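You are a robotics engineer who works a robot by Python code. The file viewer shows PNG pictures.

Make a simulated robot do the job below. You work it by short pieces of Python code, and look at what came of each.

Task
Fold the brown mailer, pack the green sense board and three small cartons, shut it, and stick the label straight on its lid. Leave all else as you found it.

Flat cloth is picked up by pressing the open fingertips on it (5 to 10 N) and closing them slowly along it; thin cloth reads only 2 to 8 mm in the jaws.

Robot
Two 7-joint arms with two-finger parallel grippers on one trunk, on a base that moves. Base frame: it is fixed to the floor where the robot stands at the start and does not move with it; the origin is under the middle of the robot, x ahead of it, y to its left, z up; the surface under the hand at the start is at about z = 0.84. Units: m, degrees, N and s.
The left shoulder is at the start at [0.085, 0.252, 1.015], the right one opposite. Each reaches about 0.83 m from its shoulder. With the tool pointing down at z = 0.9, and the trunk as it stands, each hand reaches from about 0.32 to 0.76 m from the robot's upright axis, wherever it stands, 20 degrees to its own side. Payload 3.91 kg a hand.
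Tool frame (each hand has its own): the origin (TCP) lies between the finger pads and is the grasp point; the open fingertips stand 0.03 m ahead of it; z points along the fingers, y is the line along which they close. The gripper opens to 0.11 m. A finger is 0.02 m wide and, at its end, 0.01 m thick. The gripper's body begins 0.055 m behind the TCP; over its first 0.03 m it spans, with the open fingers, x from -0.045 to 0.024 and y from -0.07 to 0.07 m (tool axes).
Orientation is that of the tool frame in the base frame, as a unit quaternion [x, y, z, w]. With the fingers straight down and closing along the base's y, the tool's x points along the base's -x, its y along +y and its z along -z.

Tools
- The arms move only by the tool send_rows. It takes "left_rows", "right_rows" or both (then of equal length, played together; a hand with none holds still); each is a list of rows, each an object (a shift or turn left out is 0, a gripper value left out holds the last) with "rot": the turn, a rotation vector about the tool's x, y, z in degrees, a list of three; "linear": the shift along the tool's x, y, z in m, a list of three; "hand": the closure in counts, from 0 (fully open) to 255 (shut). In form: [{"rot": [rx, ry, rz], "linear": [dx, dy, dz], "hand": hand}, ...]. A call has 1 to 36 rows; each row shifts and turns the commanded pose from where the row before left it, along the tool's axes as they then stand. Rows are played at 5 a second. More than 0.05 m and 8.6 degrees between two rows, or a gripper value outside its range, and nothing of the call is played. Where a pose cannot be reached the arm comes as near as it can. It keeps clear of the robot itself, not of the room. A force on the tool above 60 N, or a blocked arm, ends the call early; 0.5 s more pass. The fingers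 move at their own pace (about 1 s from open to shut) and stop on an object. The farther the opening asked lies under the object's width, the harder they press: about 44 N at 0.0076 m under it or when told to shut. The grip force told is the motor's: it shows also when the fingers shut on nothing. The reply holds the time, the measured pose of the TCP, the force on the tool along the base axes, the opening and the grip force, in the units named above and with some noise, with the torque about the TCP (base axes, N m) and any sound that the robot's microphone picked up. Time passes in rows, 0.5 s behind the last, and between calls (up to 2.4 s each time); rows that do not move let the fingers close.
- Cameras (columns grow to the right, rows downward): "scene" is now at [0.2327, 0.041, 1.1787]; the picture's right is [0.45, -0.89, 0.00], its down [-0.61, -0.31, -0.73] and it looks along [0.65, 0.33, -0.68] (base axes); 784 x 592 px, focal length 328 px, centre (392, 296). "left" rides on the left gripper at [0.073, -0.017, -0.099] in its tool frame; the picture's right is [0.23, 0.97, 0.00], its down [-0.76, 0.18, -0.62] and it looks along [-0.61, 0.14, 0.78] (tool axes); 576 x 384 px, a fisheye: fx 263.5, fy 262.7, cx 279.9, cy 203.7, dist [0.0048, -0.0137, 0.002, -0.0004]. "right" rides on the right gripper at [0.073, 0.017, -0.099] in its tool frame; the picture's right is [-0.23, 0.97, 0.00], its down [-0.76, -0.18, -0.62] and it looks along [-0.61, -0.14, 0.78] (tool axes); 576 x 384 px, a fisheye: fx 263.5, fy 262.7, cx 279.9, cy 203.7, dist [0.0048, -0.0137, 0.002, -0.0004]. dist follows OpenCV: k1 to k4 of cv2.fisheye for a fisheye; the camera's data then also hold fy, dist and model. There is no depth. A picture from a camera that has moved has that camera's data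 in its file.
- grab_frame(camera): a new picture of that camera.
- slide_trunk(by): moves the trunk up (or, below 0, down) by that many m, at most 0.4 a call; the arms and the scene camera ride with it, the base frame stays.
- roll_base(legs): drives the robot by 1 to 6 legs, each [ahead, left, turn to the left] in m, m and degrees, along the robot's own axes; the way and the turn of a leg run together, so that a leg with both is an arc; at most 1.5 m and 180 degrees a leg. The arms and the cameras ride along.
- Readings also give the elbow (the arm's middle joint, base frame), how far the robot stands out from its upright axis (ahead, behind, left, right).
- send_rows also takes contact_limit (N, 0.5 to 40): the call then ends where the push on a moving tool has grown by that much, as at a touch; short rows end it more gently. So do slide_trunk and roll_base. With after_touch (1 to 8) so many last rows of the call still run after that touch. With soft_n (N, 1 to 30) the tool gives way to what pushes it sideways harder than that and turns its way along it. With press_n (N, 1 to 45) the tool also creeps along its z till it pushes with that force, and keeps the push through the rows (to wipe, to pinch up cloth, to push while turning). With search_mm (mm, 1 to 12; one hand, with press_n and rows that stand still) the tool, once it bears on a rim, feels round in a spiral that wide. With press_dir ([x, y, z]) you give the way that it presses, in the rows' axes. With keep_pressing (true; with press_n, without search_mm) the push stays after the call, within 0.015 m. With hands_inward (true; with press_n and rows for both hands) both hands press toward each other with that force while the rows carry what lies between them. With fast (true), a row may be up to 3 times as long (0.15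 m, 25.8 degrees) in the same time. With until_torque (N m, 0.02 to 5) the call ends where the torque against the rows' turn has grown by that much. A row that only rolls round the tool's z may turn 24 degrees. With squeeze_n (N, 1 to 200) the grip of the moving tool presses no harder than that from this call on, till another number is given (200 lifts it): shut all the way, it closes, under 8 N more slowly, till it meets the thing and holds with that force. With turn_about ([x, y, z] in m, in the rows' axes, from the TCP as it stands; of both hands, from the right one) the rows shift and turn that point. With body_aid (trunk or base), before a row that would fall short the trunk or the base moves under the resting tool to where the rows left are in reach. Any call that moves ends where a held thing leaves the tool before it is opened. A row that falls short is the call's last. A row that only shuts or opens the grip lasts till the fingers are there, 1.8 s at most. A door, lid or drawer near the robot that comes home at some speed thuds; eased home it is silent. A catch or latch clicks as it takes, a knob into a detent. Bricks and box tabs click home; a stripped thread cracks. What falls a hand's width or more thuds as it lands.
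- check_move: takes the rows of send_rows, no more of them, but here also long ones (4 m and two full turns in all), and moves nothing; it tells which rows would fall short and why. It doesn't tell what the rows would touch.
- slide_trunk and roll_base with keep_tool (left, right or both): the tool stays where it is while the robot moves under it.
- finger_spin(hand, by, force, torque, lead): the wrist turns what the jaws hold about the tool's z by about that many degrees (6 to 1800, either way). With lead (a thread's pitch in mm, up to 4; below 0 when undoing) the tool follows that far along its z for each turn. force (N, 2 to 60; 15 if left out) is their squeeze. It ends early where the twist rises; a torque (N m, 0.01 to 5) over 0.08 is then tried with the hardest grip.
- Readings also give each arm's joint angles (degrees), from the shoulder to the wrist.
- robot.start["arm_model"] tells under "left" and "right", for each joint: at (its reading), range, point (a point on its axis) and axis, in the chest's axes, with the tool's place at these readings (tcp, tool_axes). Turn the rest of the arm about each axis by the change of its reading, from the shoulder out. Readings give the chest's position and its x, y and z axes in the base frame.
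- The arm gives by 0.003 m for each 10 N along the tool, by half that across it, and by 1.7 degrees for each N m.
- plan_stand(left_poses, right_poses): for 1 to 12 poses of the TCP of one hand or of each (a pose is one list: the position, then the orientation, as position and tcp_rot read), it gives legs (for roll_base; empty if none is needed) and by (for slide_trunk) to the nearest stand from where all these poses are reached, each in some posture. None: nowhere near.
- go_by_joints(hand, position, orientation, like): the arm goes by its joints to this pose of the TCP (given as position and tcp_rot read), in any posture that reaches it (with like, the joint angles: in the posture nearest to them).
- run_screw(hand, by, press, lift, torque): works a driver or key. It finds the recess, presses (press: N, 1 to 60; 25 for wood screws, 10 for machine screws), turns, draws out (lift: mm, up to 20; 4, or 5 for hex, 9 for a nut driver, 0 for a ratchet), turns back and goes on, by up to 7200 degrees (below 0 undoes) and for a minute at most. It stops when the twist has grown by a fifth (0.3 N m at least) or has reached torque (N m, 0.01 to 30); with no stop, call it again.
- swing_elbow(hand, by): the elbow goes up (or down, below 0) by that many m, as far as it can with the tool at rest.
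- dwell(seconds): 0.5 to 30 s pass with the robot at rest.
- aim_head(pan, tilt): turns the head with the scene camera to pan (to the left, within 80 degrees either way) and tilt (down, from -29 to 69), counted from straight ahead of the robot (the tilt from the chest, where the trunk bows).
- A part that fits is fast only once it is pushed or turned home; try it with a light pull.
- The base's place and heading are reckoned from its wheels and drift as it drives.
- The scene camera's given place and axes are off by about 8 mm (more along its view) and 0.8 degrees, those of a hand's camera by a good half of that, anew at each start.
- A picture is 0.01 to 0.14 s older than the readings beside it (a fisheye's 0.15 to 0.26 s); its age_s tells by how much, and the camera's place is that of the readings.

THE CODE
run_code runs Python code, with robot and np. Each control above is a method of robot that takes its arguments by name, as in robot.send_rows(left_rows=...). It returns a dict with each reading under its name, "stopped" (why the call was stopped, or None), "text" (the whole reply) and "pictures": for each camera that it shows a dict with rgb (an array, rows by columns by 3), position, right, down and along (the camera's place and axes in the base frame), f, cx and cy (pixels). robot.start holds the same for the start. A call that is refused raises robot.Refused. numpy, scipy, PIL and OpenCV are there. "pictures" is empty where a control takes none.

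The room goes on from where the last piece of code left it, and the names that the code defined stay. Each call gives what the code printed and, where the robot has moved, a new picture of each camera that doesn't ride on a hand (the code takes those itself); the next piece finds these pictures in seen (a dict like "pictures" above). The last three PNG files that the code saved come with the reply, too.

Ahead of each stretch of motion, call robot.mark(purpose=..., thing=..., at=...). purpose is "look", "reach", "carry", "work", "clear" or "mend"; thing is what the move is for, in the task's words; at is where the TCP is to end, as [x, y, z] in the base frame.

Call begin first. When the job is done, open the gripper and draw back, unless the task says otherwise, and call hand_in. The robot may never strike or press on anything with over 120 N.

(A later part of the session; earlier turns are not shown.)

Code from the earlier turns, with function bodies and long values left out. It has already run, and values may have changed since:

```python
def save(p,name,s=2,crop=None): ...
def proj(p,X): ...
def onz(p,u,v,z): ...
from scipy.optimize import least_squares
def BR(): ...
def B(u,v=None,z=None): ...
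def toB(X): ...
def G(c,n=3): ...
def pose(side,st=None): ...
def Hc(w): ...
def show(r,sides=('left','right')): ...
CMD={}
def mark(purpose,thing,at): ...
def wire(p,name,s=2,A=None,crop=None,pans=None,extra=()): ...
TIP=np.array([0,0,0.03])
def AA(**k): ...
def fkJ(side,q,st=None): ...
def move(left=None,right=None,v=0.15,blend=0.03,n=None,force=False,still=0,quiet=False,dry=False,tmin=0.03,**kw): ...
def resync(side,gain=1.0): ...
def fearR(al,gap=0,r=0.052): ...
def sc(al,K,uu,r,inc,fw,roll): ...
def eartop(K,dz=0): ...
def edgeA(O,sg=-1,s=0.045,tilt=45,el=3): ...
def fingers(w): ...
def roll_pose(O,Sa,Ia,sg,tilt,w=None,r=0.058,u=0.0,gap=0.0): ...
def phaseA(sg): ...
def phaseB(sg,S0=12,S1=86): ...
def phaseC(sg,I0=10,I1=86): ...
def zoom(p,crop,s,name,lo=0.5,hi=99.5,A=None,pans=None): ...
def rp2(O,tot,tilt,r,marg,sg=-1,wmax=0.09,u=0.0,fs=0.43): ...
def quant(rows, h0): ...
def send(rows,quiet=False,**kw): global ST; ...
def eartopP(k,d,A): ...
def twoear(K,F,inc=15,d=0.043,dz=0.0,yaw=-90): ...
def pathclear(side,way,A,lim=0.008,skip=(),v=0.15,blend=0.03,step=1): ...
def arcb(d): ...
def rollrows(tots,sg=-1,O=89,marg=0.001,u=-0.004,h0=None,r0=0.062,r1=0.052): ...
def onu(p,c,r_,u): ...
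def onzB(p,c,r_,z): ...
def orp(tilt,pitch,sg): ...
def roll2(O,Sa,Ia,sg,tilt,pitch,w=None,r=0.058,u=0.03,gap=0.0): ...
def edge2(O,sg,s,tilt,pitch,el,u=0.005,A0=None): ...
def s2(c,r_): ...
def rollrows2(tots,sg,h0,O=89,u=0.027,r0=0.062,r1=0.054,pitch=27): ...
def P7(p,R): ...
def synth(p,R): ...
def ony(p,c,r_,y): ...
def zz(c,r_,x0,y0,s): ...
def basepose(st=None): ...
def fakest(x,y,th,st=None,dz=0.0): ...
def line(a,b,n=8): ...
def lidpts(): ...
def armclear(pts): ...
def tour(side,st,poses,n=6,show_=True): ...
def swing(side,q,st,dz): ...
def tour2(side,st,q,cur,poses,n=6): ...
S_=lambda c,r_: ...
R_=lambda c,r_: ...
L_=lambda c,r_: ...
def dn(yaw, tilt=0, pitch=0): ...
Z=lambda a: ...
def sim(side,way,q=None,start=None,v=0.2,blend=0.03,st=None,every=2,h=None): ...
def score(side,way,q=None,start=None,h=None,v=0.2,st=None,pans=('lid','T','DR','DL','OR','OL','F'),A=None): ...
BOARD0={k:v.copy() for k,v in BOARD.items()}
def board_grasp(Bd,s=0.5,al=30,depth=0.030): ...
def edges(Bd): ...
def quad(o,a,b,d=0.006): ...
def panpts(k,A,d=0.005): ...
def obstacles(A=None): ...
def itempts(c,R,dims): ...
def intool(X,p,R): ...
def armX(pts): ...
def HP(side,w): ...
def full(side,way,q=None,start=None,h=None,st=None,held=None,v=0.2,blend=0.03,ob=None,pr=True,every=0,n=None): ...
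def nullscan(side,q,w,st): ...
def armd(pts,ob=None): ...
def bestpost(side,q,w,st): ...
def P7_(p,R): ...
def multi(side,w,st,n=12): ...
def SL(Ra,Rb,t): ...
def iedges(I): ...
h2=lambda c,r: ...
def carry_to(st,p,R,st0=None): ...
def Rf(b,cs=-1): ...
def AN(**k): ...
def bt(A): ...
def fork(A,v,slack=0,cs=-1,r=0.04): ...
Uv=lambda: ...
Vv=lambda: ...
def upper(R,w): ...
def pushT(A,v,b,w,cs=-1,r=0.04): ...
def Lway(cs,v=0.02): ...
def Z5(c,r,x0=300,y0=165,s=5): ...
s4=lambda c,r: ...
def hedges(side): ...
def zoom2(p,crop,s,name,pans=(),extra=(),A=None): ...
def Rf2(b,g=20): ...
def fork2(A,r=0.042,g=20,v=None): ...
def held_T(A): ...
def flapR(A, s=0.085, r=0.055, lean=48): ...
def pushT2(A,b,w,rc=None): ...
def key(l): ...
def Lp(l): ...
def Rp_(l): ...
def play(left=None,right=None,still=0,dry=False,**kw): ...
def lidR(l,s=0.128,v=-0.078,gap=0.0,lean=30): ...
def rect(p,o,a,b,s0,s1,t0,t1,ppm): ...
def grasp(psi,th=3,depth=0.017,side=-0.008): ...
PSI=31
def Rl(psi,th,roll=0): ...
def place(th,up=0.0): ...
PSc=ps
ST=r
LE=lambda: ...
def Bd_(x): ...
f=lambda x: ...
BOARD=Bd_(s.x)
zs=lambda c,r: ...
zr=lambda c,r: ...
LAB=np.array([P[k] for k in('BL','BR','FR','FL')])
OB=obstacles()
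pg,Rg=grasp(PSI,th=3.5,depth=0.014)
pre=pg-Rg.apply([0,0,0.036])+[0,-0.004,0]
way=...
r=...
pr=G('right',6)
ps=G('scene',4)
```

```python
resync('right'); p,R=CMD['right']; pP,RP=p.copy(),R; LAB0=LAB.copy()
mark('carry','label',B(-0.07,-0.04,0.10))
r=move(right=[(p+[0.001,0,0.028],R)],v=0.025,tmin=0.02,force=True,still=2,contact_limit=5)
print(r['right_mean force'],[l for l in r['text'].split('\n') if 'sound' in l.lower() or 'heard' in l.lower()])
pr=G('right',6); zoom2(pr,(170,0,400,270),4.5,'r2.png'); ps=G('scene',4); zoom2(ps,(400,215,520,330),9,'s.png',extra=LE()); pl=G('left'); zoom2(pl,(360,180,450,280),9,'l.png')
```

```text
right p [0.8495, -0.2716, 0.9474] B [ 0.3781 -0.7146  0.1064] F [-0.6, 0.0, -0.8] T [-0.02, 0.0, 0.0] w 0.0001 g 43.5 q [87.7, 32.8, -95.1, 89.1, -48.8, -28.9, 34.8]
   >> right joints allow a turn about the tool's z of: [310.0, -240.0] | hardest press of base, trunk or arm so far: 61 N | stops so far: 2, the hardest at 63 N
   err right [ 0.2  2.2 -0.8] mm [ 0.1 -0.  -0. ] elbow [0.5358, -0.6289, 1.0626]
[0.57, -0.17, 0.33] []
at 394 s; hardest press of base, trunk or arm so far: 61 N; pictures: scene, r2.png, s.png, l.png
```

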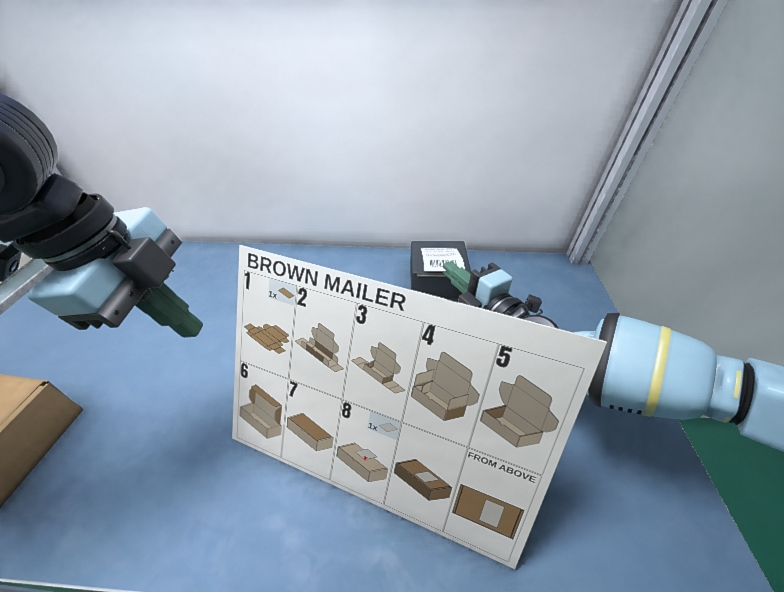

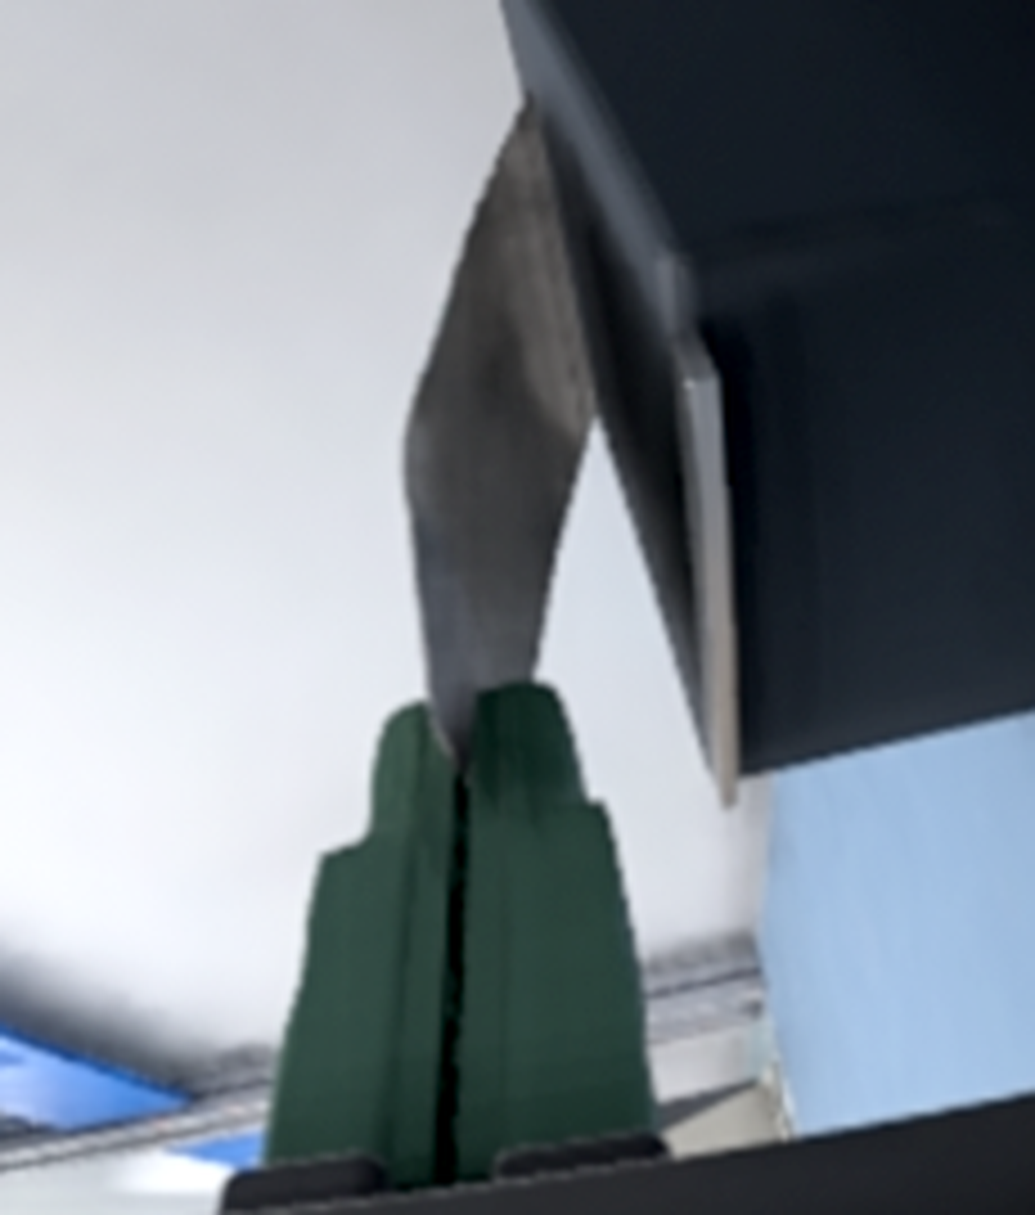

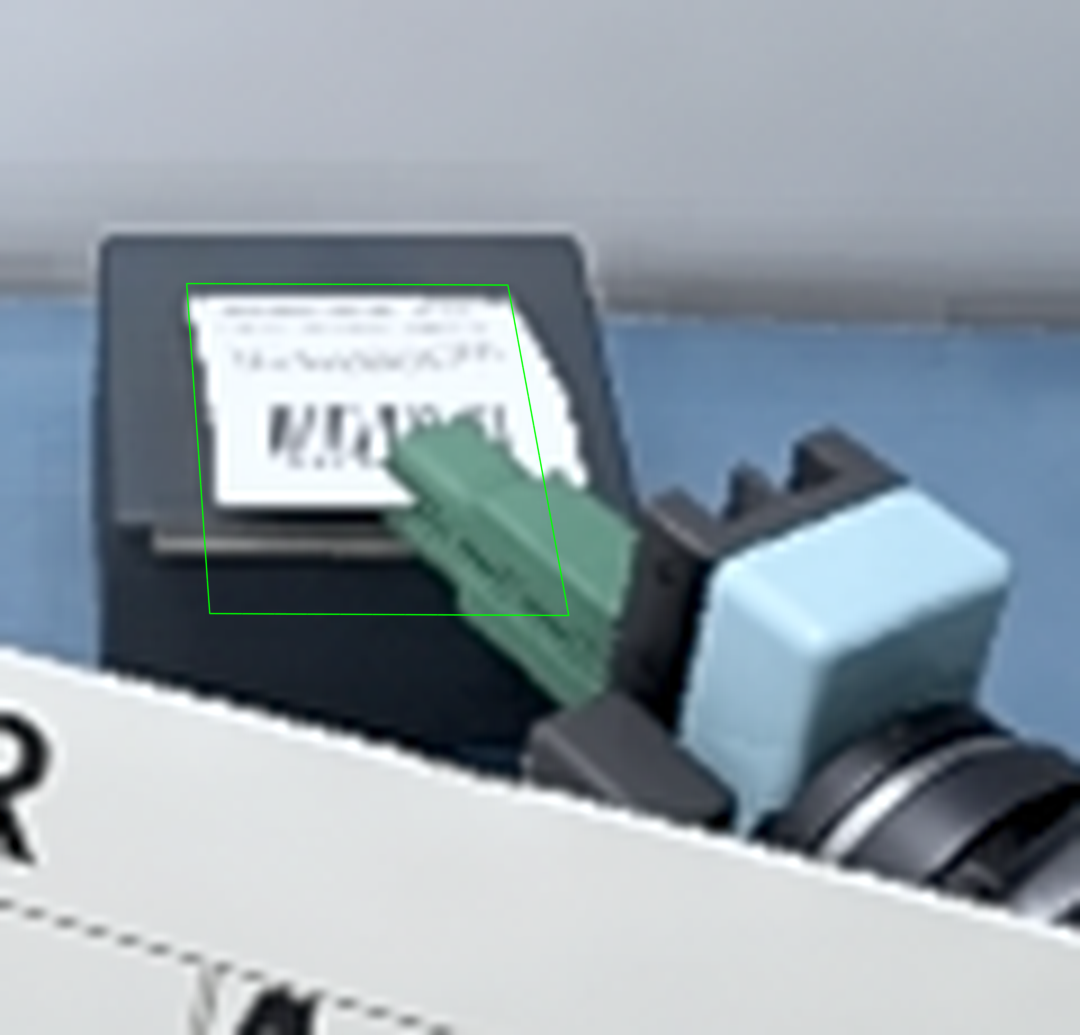

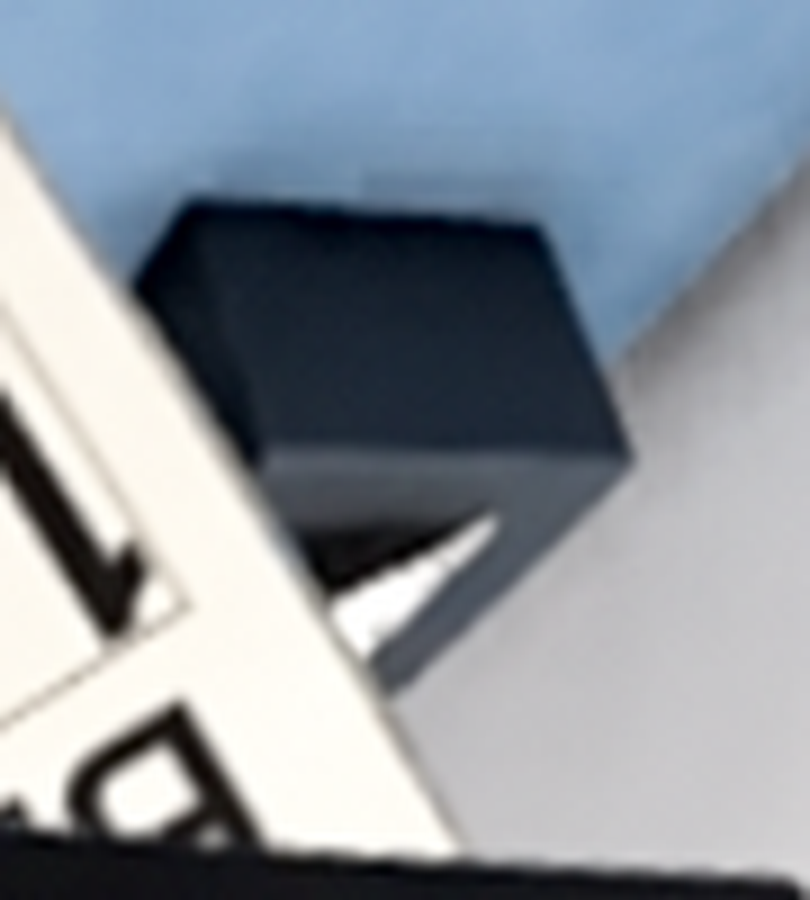

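```python
p,R=CMD['right']; pcw=np.array([0.80,-0.365,1.225]); Rcw=Rl(24,0)
way=[(p+[0,-0.008,0.06],R),(np.array([0.825,-0.35,1.09]),SL(R,Rcw,0.3)),(np.array([0.805,-0.375,1.18]),SL(R,Rcw,0.8)),(pcw,Rcw)]
heldLab=intool(np.concatenate([quad(LAB0[3],LAB0[2]-LAB0[3],(LAB0[0]-LAB0[3])*0.85+[0,0,-dz]) for dz in(0,0.03)]),pP,RP)
full('right',way,blend=0.035,held=heldLab,every=1)
```

```text
0 [ 0.849 -0.274  0.961] [ 90.  33. -96.  91. -46. -29.  33.] elb [ 0.54 -0.63  1.07] {'hand-disp': 30, 'item-disp': 10}
    1 [ 0.849 -0.278  0.989] [ 94.  35. -97.  94. -40. -30.  30.] elb [ 0.54 -0.64  1.09] {'item-disp': 38}
    2 [ 0.845 -0.293  1.022] [ 99.  39. -99.  99. -33. -30.  26.] elb [ 0.54 -0.66  1.12] {}
    3 [ 0.837 -0.317  1.051] [ 103.   43. -100.  105.  -29.  -32.   24.] elb [ 0.52 -0.68  1.14] {}
    4 [ 0.828 -0.341  1.079] [ 107.   48. -101.  109.  -24.  -32.   22.] elb [ 0.51 -0.7   1.16] {}
    5 [ 0.82  -0.356  1.112] [ 112.   51. -103.  114.  -18.  -34.   19.] elb [ 0.5  -0.71  1.18] {}
    6 [ 0.812 -0.366  1.148] [ 119.   53. -104.  117.  -11.  -37.   15.] elb [ 0.49 -0.72  1.2 ] {}
    7 [ 0.805 -0.372  1.184] [ 125.   54. -105.  120.   -4.  -40.   12.] elb [ 0.48 -0.72  1.22] {}
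    8 [ 0.801 -0.368  1.212] [ 129.   52. -105.  121.    2.  -43.    9.] elb [ 0.49 -0.72  1.24] {}
    9 [ 0.8   -0.365  1.225] [ 131.   52. -105.  121.    4.  -45.    8.] elb [ 0.49 -0.72  1.25] {}
right 10 rows {'arm-board': (41, 5), 'hand-board': (42, 5), 'hand-disp': (30, 0), 'item-disp': (10, 0)} jm 23 err 0.000 q [ 131.   52. -105.  121.    4.  -45.    8.] elb [ 0.49 -0.72  1.25]
at 394 s; hardest press of base, trunk or arm so far: 61 N; pictures: none, as the robot has not moved
```

```python
r=move(right=way,v=0.11,blend=0.035,tmin=0.02,force=True,still=3)
pr=G('right',6); save(pr,'r.png',2); ps=G('scene',6); zoom2(ps,(400,40,700,320),4,'s.png'); pl=G('left'); save(pl,'l.png',2)
```

```text
right p [0.7998, -0.3649, 1.2235] B [ 0.3322 -0.8098  0.3825] F [0.4, -0.7, 0.2] T [-0.01, 0.03, -0.03] w 0.0001 g 44.3 q [131.1, 51.7, -105.7, 121.2, 3.3, -44.9, 8.9]
   >> right joints allow a turn about the tool's z of: [280.0, -220.0] | hardest press of base, trunk or arm so far: 61 N | stops so far: 2, the hardest at 63 N
   err right [-0.2  0.1 -1.5] mm [-0.2 -0.2  0.1] elbow [0.4835, -0.715, 1.253]
at 398 s; hardest press of base, trunk or arm so far: 61 N; pictures: scene, r.png, s.png, l.png
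```

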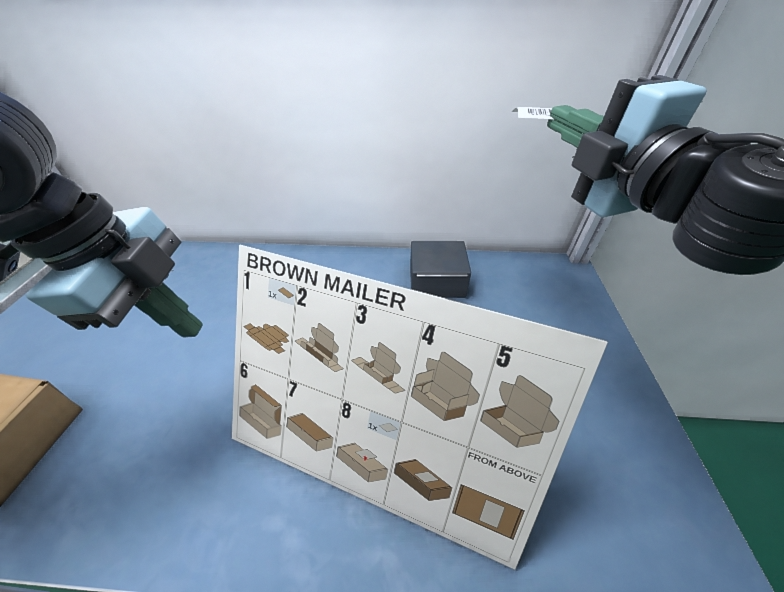

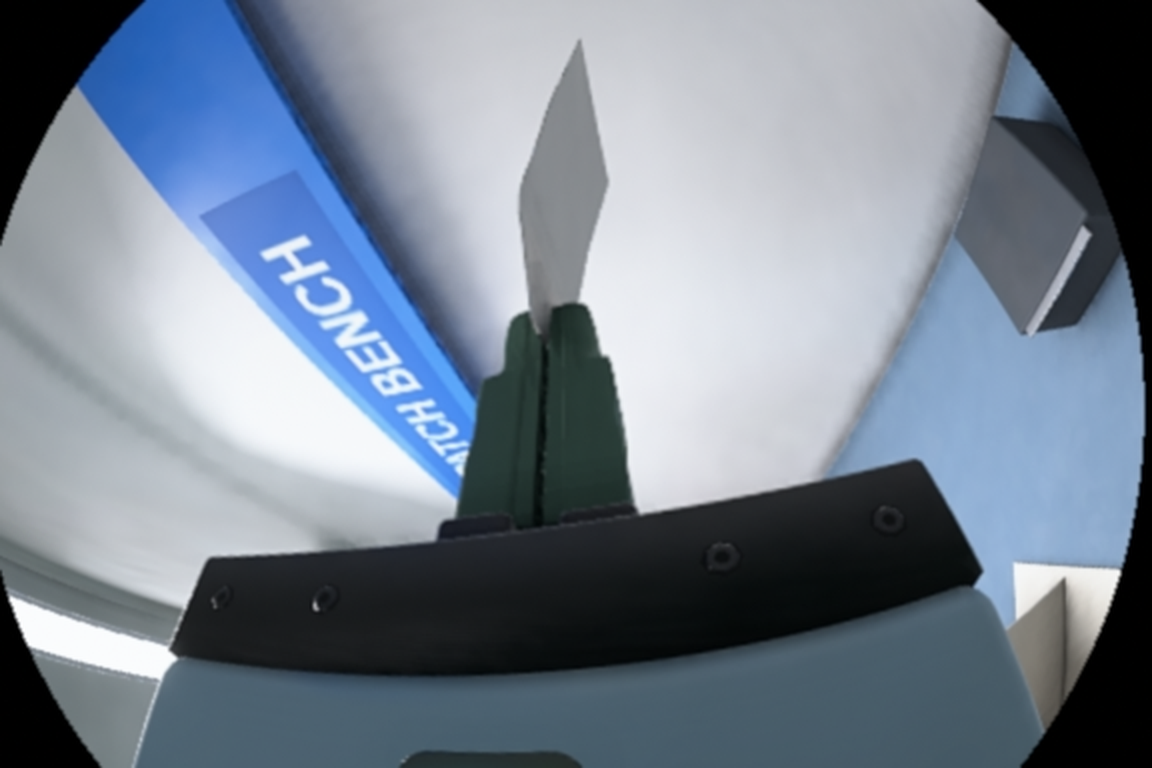

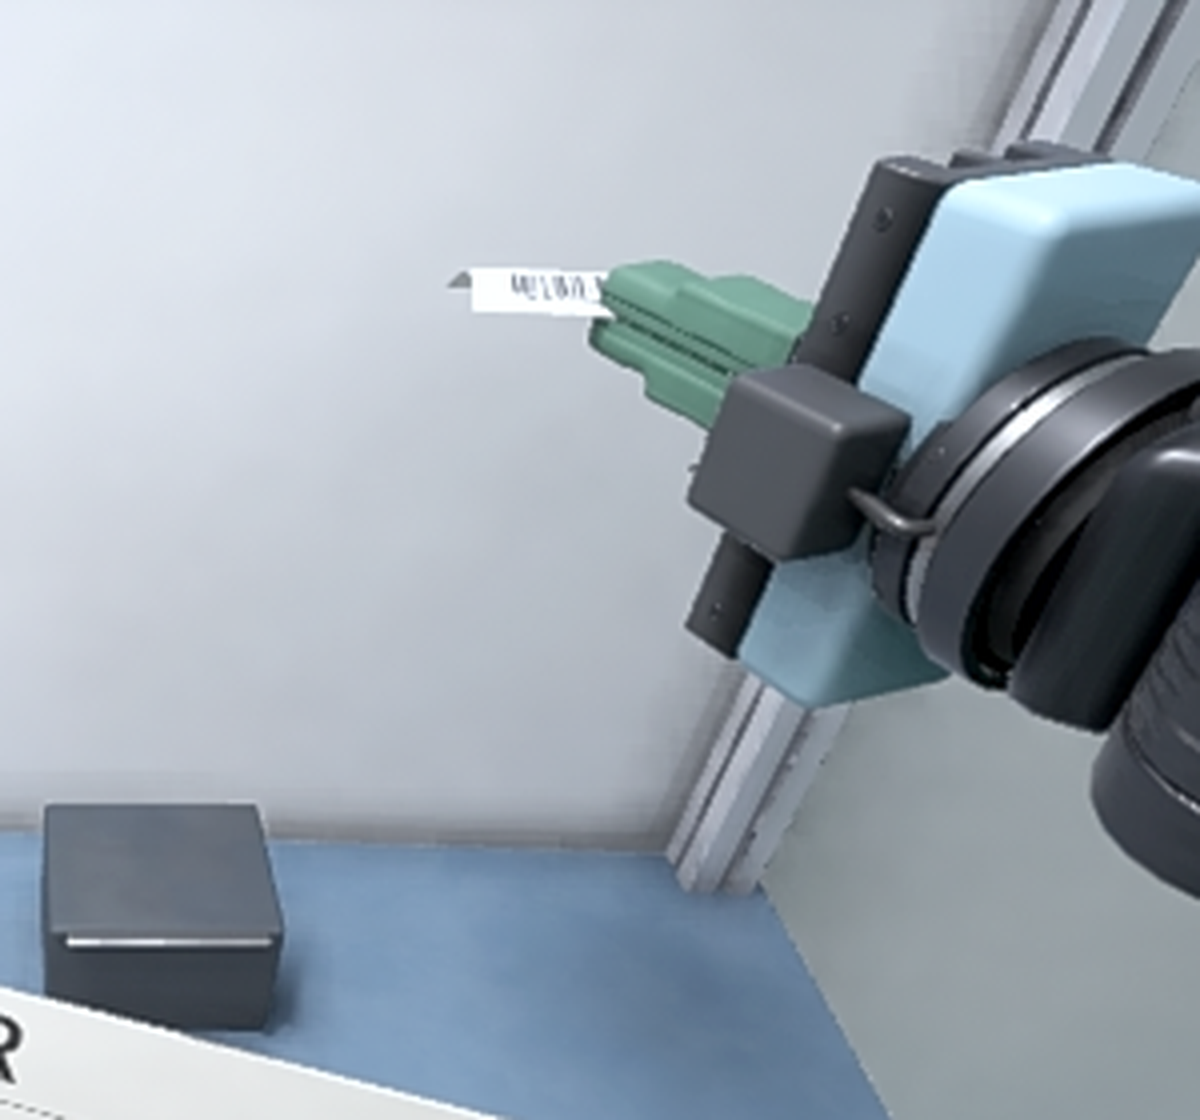

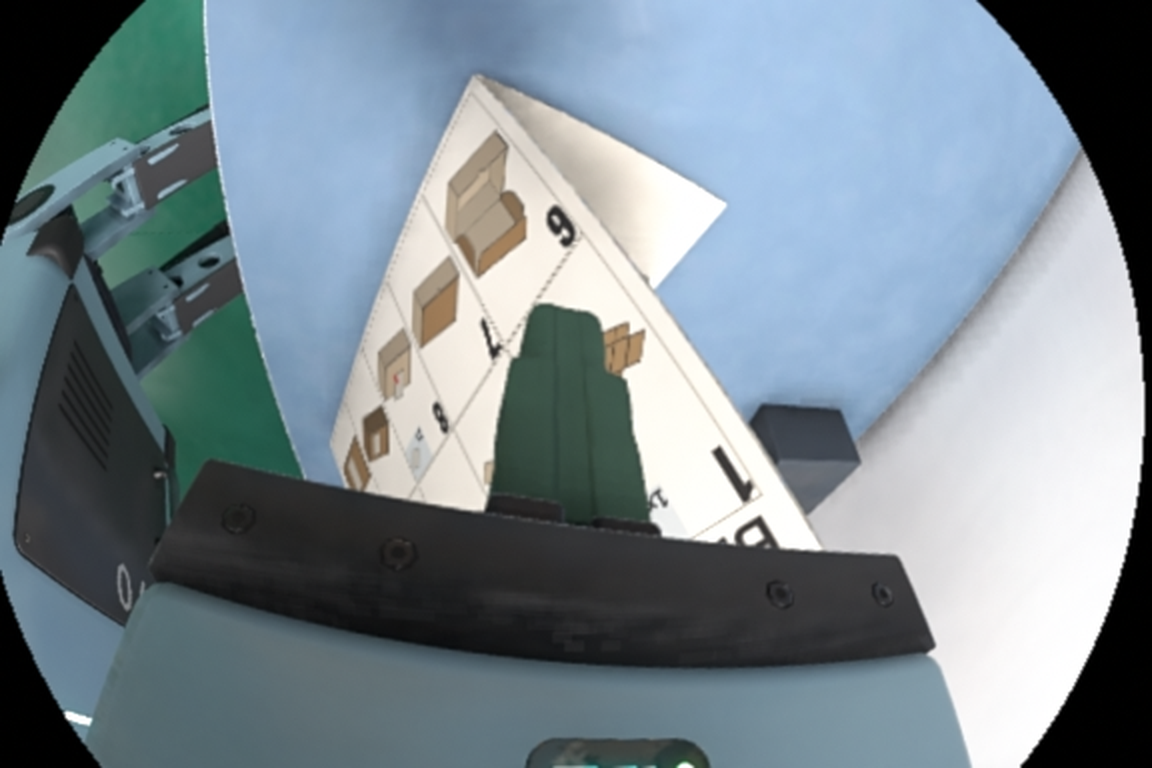

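```python
b=basepose(); tg=np.array([-0.025,0.445,-1.5]); turn=tg[2]-b[2]; d=Z(-(b[2]+turn/2)).apply(np.r_[tg[:2]-b[:2],0])[:2]; print(d,turn)
worst={}
for t in np.linspace(0,1,15):
    s_=fakest(*(b+(tg-b)*t))
    for side in('right','left'):
        a=carry_to(s_,*pose(side)); X,rad=armX(fkJ(side,ST[side+'_joint angles'],s_)[2]); H=a[0]+a[1].apply(np.concatenate([HP(side,0.0)]+([heldLab] if side=='right' else [])))
        for k,T in OB.items(): worst[side,k]=min(worst.get((side,k),9),(T.query(X)[0]-rad).min(),T.query(H)[0].min())
print({k:round(v,3) for k,v in worst.items() if v<0.12}); assert min(worst.values())>0.03
r=robot.roll_base(legs=[[float(d[0]),float(d[1]),float(turn)]]); ST=r; show(r); print(r['stopped'],basepose())
resync('left'); resync('right')
ps=G('scene',8); PSe=ps; zoom2(ps,(300,260,520,425),5.5,'s.png',pans=['lid','F','SL','SR']); zoom2(ps,(300,260,520,425),5.5,'s2.png'); pr=G('right',6); PRe=pr; save(pr,'r.png',2)
```

```text
[-0.2327  0.6712] -2.5
{('right', 'board'): np.float64(0.046), ('left', 'board'): np.float64(0.052)}
left p [0.3787, 0.7093, 1.0817] B [-0.1317  0.2466  0.2407] F [0.0, 0.8, -0.1] T [-0.01, 0.03, -0.02] w 0.0001 g 33.4 q [109.5, 68.6, -71.2, 125.4, 101.7, -91.4, -32.5]
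right p [0.5641, 0.2786, 1.2237] B [ 0.0709 -0.1763  0.3827] F [-0.1, 0.0, 0.1] T [-0.01, 0.0, 0.01] w 0.0001 g 43.2 q [131.1, 51.6, -105.6, 121.2, 3.3, -45.0, 8.9]
   >> hardest press of base, trunk or arm so far: 61 N | stops so far: 2, the hardest at 63 N
None [-0.0229  0.4395 -1.    ]
at 405 s; hardest press of base, trunk or arm so far: 61 N; pictures: scene, s.png, s2.png, r.png
```

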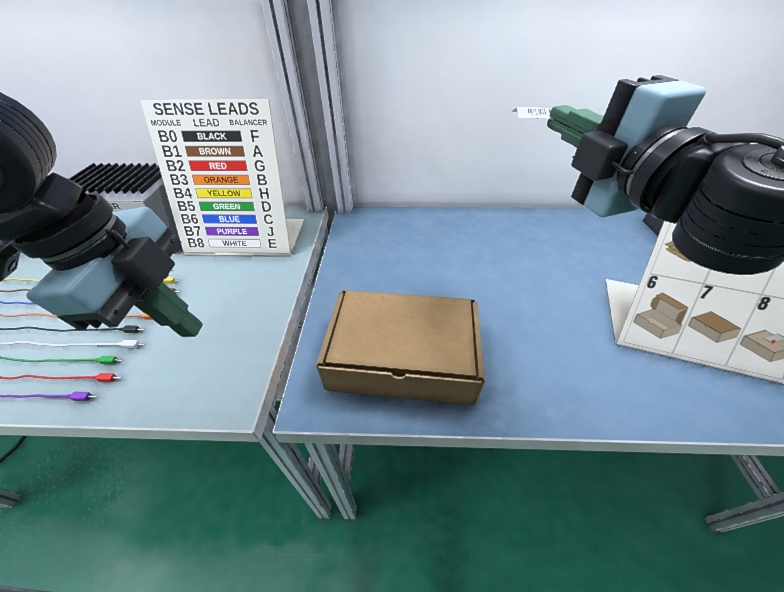

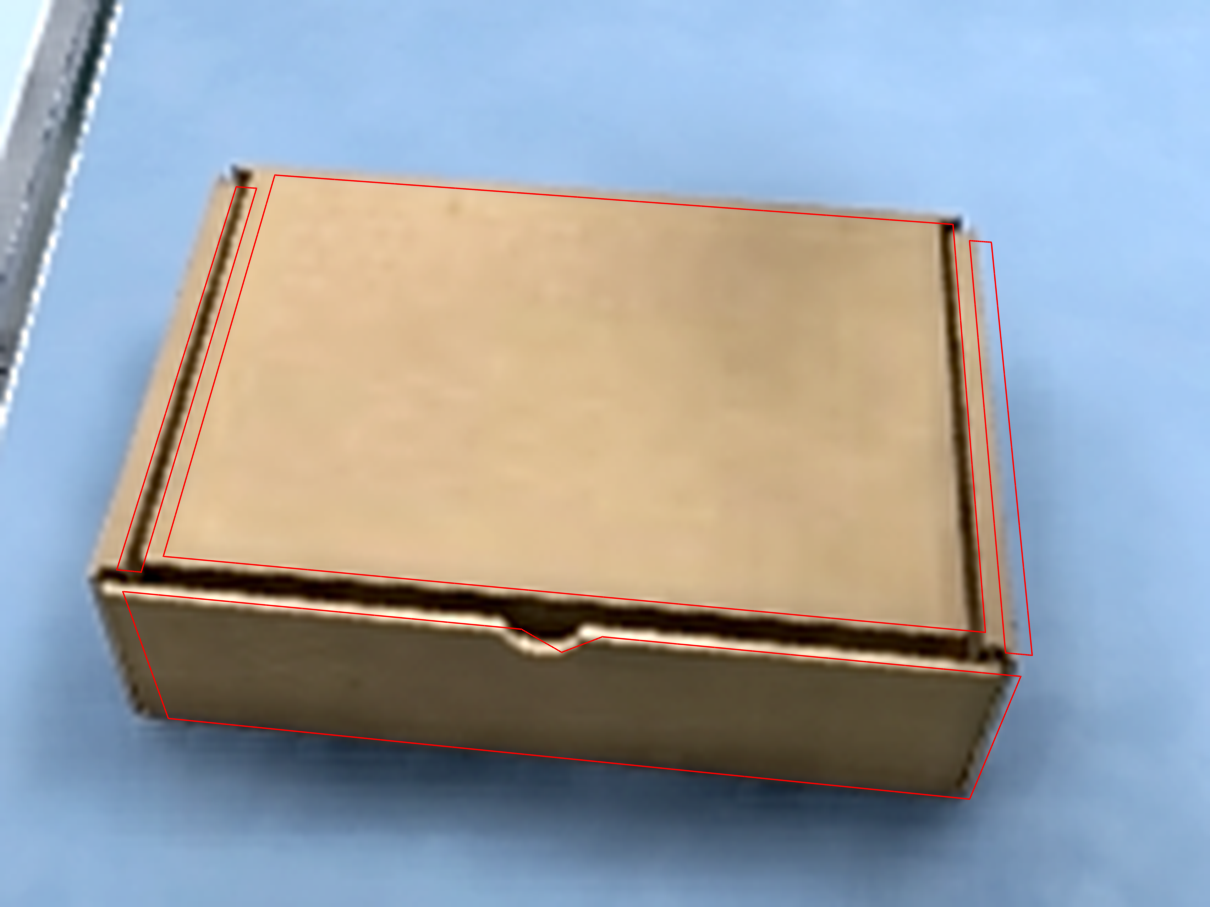

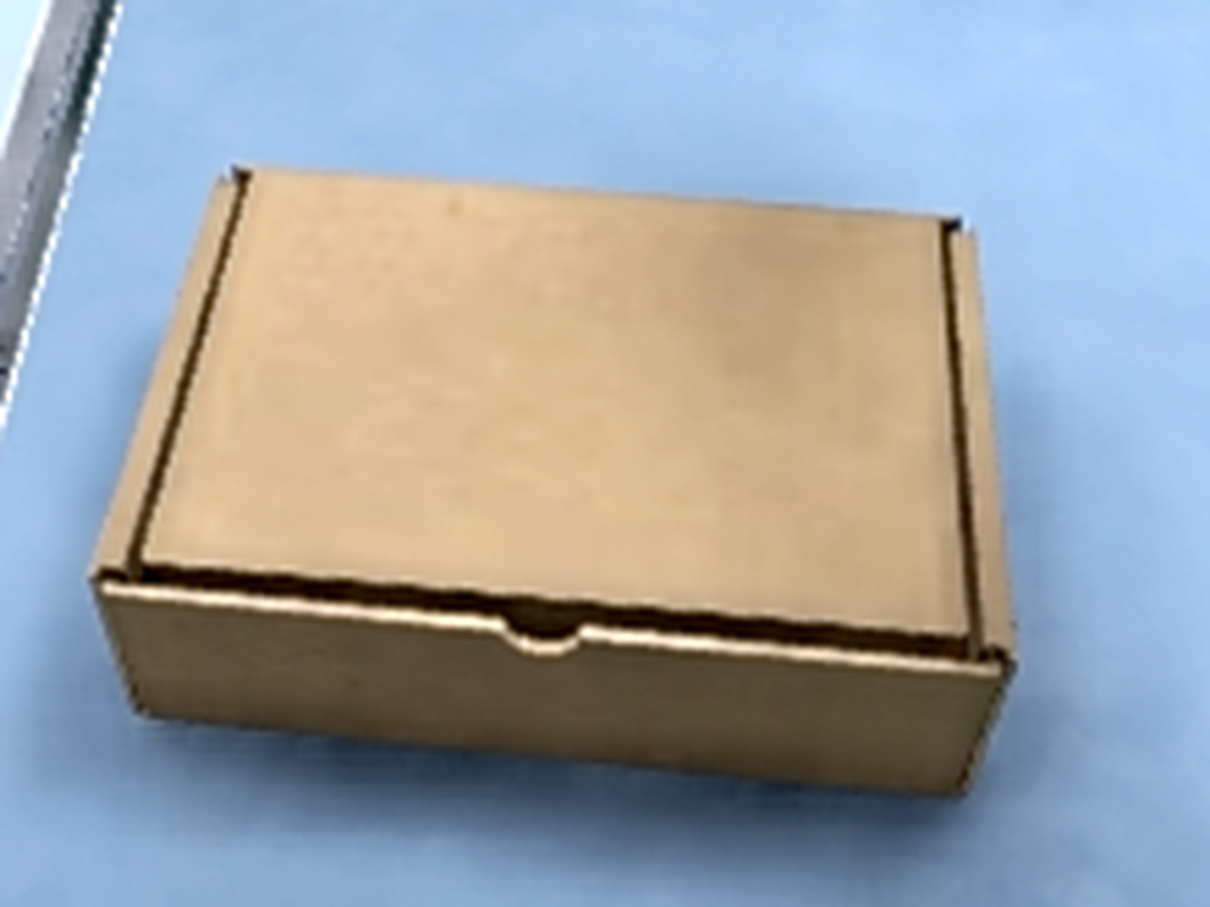

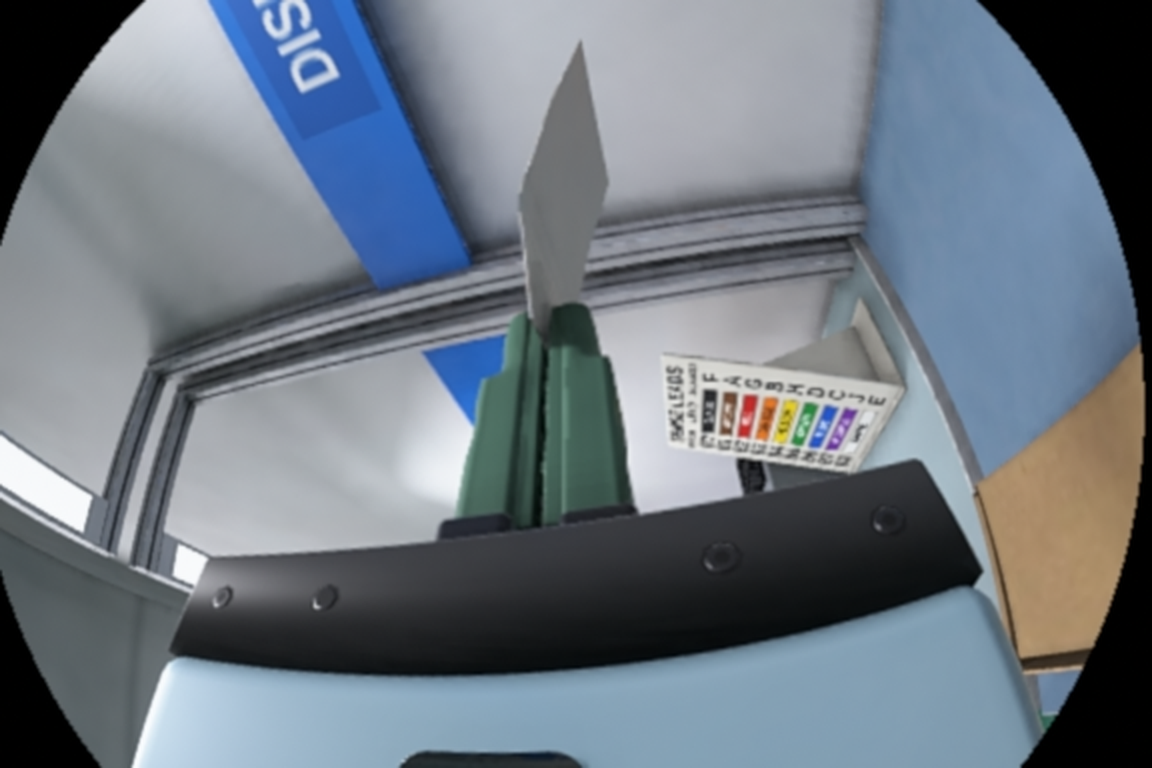

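```python
z55=lambda c,r:((c+0.5)/5.5+300-0.5,(r+0.5)/5.5+260-0.5)
ZL=0.841+0.0805
C0=np.array([toB(onz(PSc,*z55(*a),ZL)) for a in[(232,185),(924,228),(952,655),(123,590)]]); print(C0.round(4))
C1=np.array([onz(PSe,*z55(*a),ZL) for a in[(250,167),(941,218),(968,640),(142,563)]])
e=C1[0]+C1[3]-C1[1]-C1[2]; e2=C1[0]+C1[1]-C1[2]-C1[3]; y1=np.degrees(np.arctan2(e[1],e[0]))-90; y2=np.degrees(np.arctan2(e2[1],e2[0])); print('yaw by long edges',y1,'short',y2)
yaw=0.7*y1+0.3*y2; c=C1.mean(0)-Z(yaw).apply(C0.mean(0)); BOX=dict(c=np.r_[c[:2],0.841],yaw=np.radians(yaw)); print(BOX); LIDC=C0.mean(0); BOARD=dict(BOARD0); OB=obstacles()
# label in the tool frame: origin at the middle of the held edge, x along it
RLt=Rl(PSI,0).inv()            # label axes -> tool axes, as pinched
oL=intool((LAB0[2]+LAB0[3])/2,pP,RP); oL[1]=0; print('held edge middle in tool',oL.round(4))
LL,LW=0.115,0.0765
def curve(k,th=0,n=24):
    s=np.linspace(0,LL,n); x=np.clip((s-0.02)/(LL-0.02),0,1); a=np.radians(k)*np.cos(np.radians(th+k*0.6))*(1-(1-x)**3)
    am=(a[1:]+a[:-1])/2; return np.c_[np.r_[0,np.cumsum(np.cos(am))*LL/(n-1)],np.zeros(n),np.r_[0,-np.cumsum(np.sin(am))*LL/(n-1)]]
def labpts(p,R,k,th=0,dy=0,do=(0,0)):
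    Q=R*RLt*Z(dy); o=p+R.apply(oL)+Q.apply([do[0],do[1],0]); c=curve(k,th); return o+Q.apply(c+[0,LW/2,0]),o+Q.apply(c-[0,LW/2,0])
def labedges(*a,**k):
    l,r_=labpts(*a,**k); l=l[[0,4,8,12,16,20,23]]; r_=r_[[0,4,8,12,16,20,23]]; return list(zip(l[:-1],l[1:]))+list(zip(r_[:-1],r_[1:]))+[(l[0],r_[0]),(l[-1],r_[-1])]
p,R=pose('right')
def f(x):
    l,r_=labpts(p,R,x[0],0,x[1]); return np.r_[proj(PRe,r_[-1])[0]-h2(581,38),proj(PRe,l[-1])[0]-h2(608,182),x[1]/2]
s=least_squares(f,[25,0]); print(s.x,s.fun.round(1)); KD=s.x[0]; print(curve(KD)[-1])
zoom2(PRe,(220,0,340,200),6,'r.png',extra=labedges(p,R,KD)); zoom2(PSe,(490,80,600,150),10,'s.png',extra=labedges(p,R,KD))
```

```text
[[ 0.0829  0.1149  0.0805]
 [ 0.0826 -0.1161  0.0805]
 [-0.0757 -0.1135  0.0805]
 [-0.0759  0.1126  0.0805]]
yaw by long edges -2.3655217973639253 short -1.8005888119989606
{'c': array([0.5024, 0.4636, 0.841 ]), 'yaw': np.float64(-0.03832816169737274)}
held edge middle in tool [-0.0139  0.      0.0218]
[18.9487  0.1207] [-0.6 -0.5  0.7  0.4  0.1]
[ 0.1118  0.     -0.0228]
at 405 s; hardest press of base, trunk or arm so far: 61 N; pictures: r.png, s.png
```

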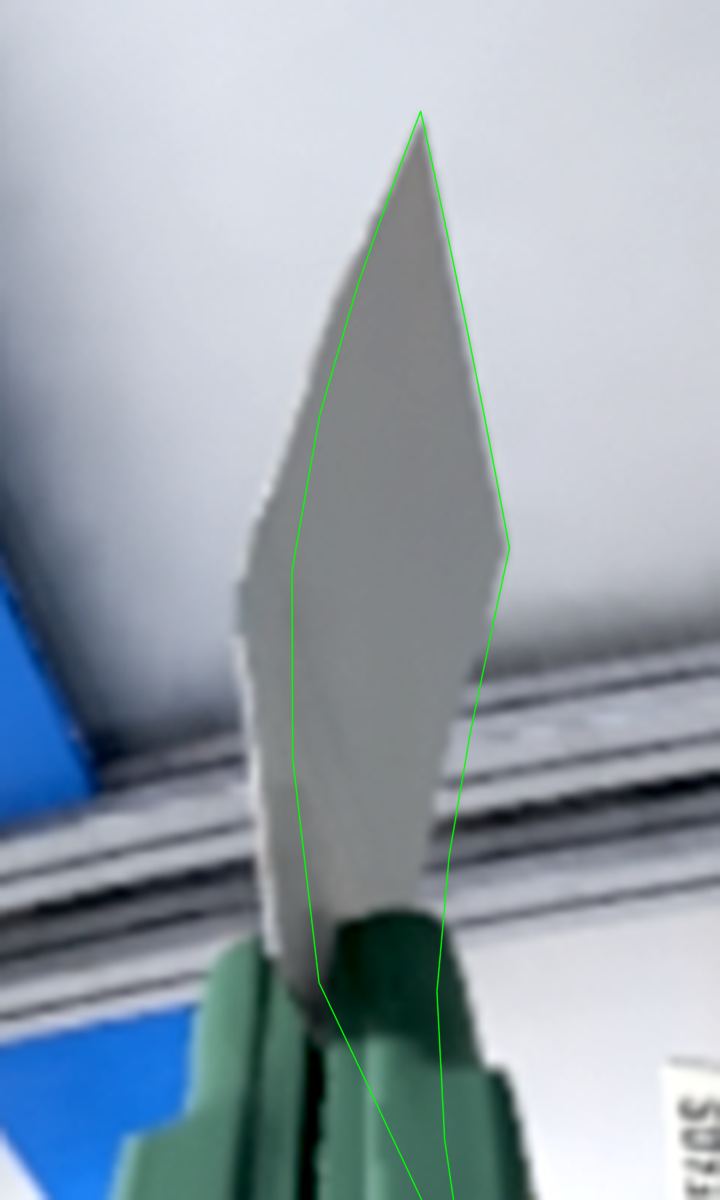

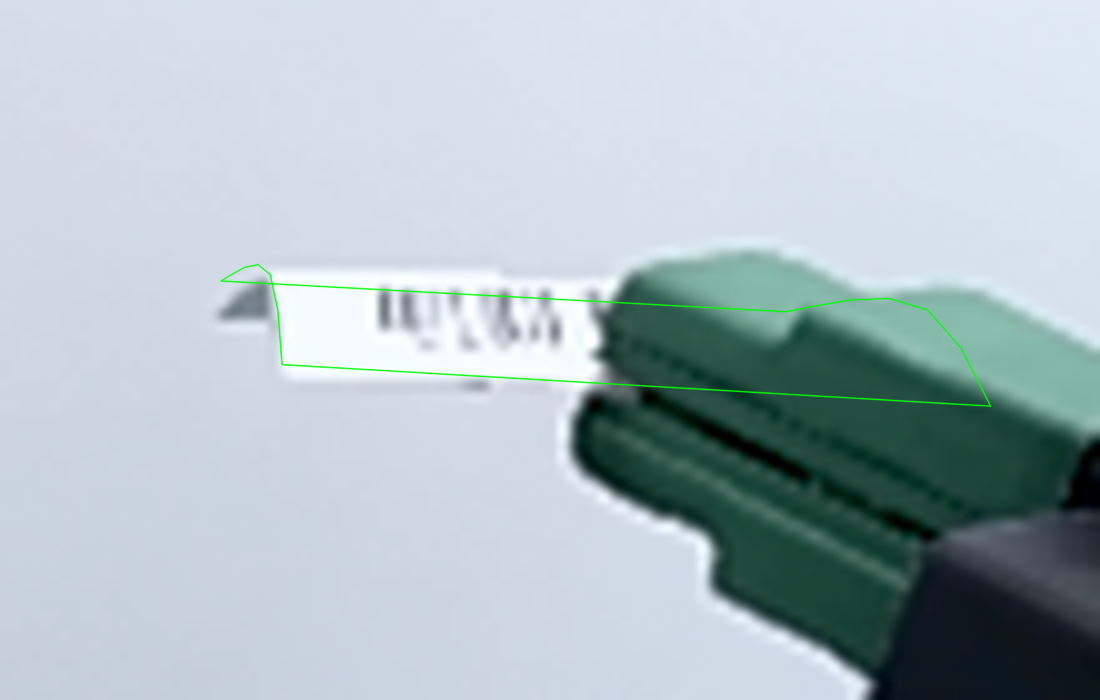

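```python
KD=22.5; TH=8; FAR=np.array([0.0595,-0.020])
def pose_far(up,k=KD,th=TH,dy=0,d=(0,0)):
    R=BR()*Z(dy)*Rl(PSI,th); l,r_=labpts(np.zeros(3),R,k,th); return B(FAR[0]+d[0],FAR[1]+d[1],0.0805+up)-(l[-1]+r_[-1])/2,R
ph_,Rh_=pose_far(0.016); print(toB(ph_),toB(ph_+Rh_.apply(TIP)))
p,R=CMD['right']; way=[(ph_+[0.012,-0.02,0.07],SL(R,Rh_,0.85)),(ph_,Rh_)]
full('right',way,blend=0.05,held=intool(np.concatenate(labpts(ph_,Rh_,KD,TH)),ph_,Rh_))
mark('carry','label',ph_-[0.007,0,0.04])
r=move(right=way,v=0.14,blend=0.05,still=3)
p,R=pose('right'); TG=[B(FAR[0]-a*LL,FAR[1]+b_*LW/2,0.0805) for a,b_ in((0,1),(0,-1),(1,-1),(1,1))]; TE=lambda:list(zip(TG,TG[1:]+TG[:1]))
ps=G('scene',8); zoom2(ps,(310,260,510,410),6,'s.png',pans=['lid'],extra=labedges(p,R,KD,TH)); zoom2(ps,(310,260,510,410),6,'s2.png')
pr=G('right',6); wire(pr,'r.png',2,pans=['lid'],extra=labedges(p,R,KD,TH)+TE())
```

```text
[-0.0582 -0.0431  0.1389] [-0.0328 -0.0277  0.1353]
right 10 rows {'hand-lid': (30, 9), 'hand-tray': (18, 9), 'item-lid': (16, 9), 'item-tray': (28, 9)} jm 11 err 0.000 q [ 100.   29. -115.  126.  -26.  -73.   20.] elb [0.32 0.04 1.11]
right p [0.4427, 0.4242, 0.9808] B [-0.0582 -0.0417  0.1398] F [-0.2, 0.1, 0.4] T [0.01, -0.01, 0.02] w 0.0001 g 44.3 q [99.5, 29.2, -114.5, 126.2, -25.6, -72.1, 19.8]
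   >> right joints allow a turn about the tool's z of: [260.0, -230.0] | hardest press of base, trunk or arm so far: 61 N | stops so far: 2, the hardest at 63 N
   err right [0.  1.4 0.9] mm [-0.2  0.1  0.3] elbow [0.3114, 0.046, 1.1046]
at 408 s; hardest press of base, trunk or arm so far: 61 N; pictures: scene, s.png, s2.png, r.png
```

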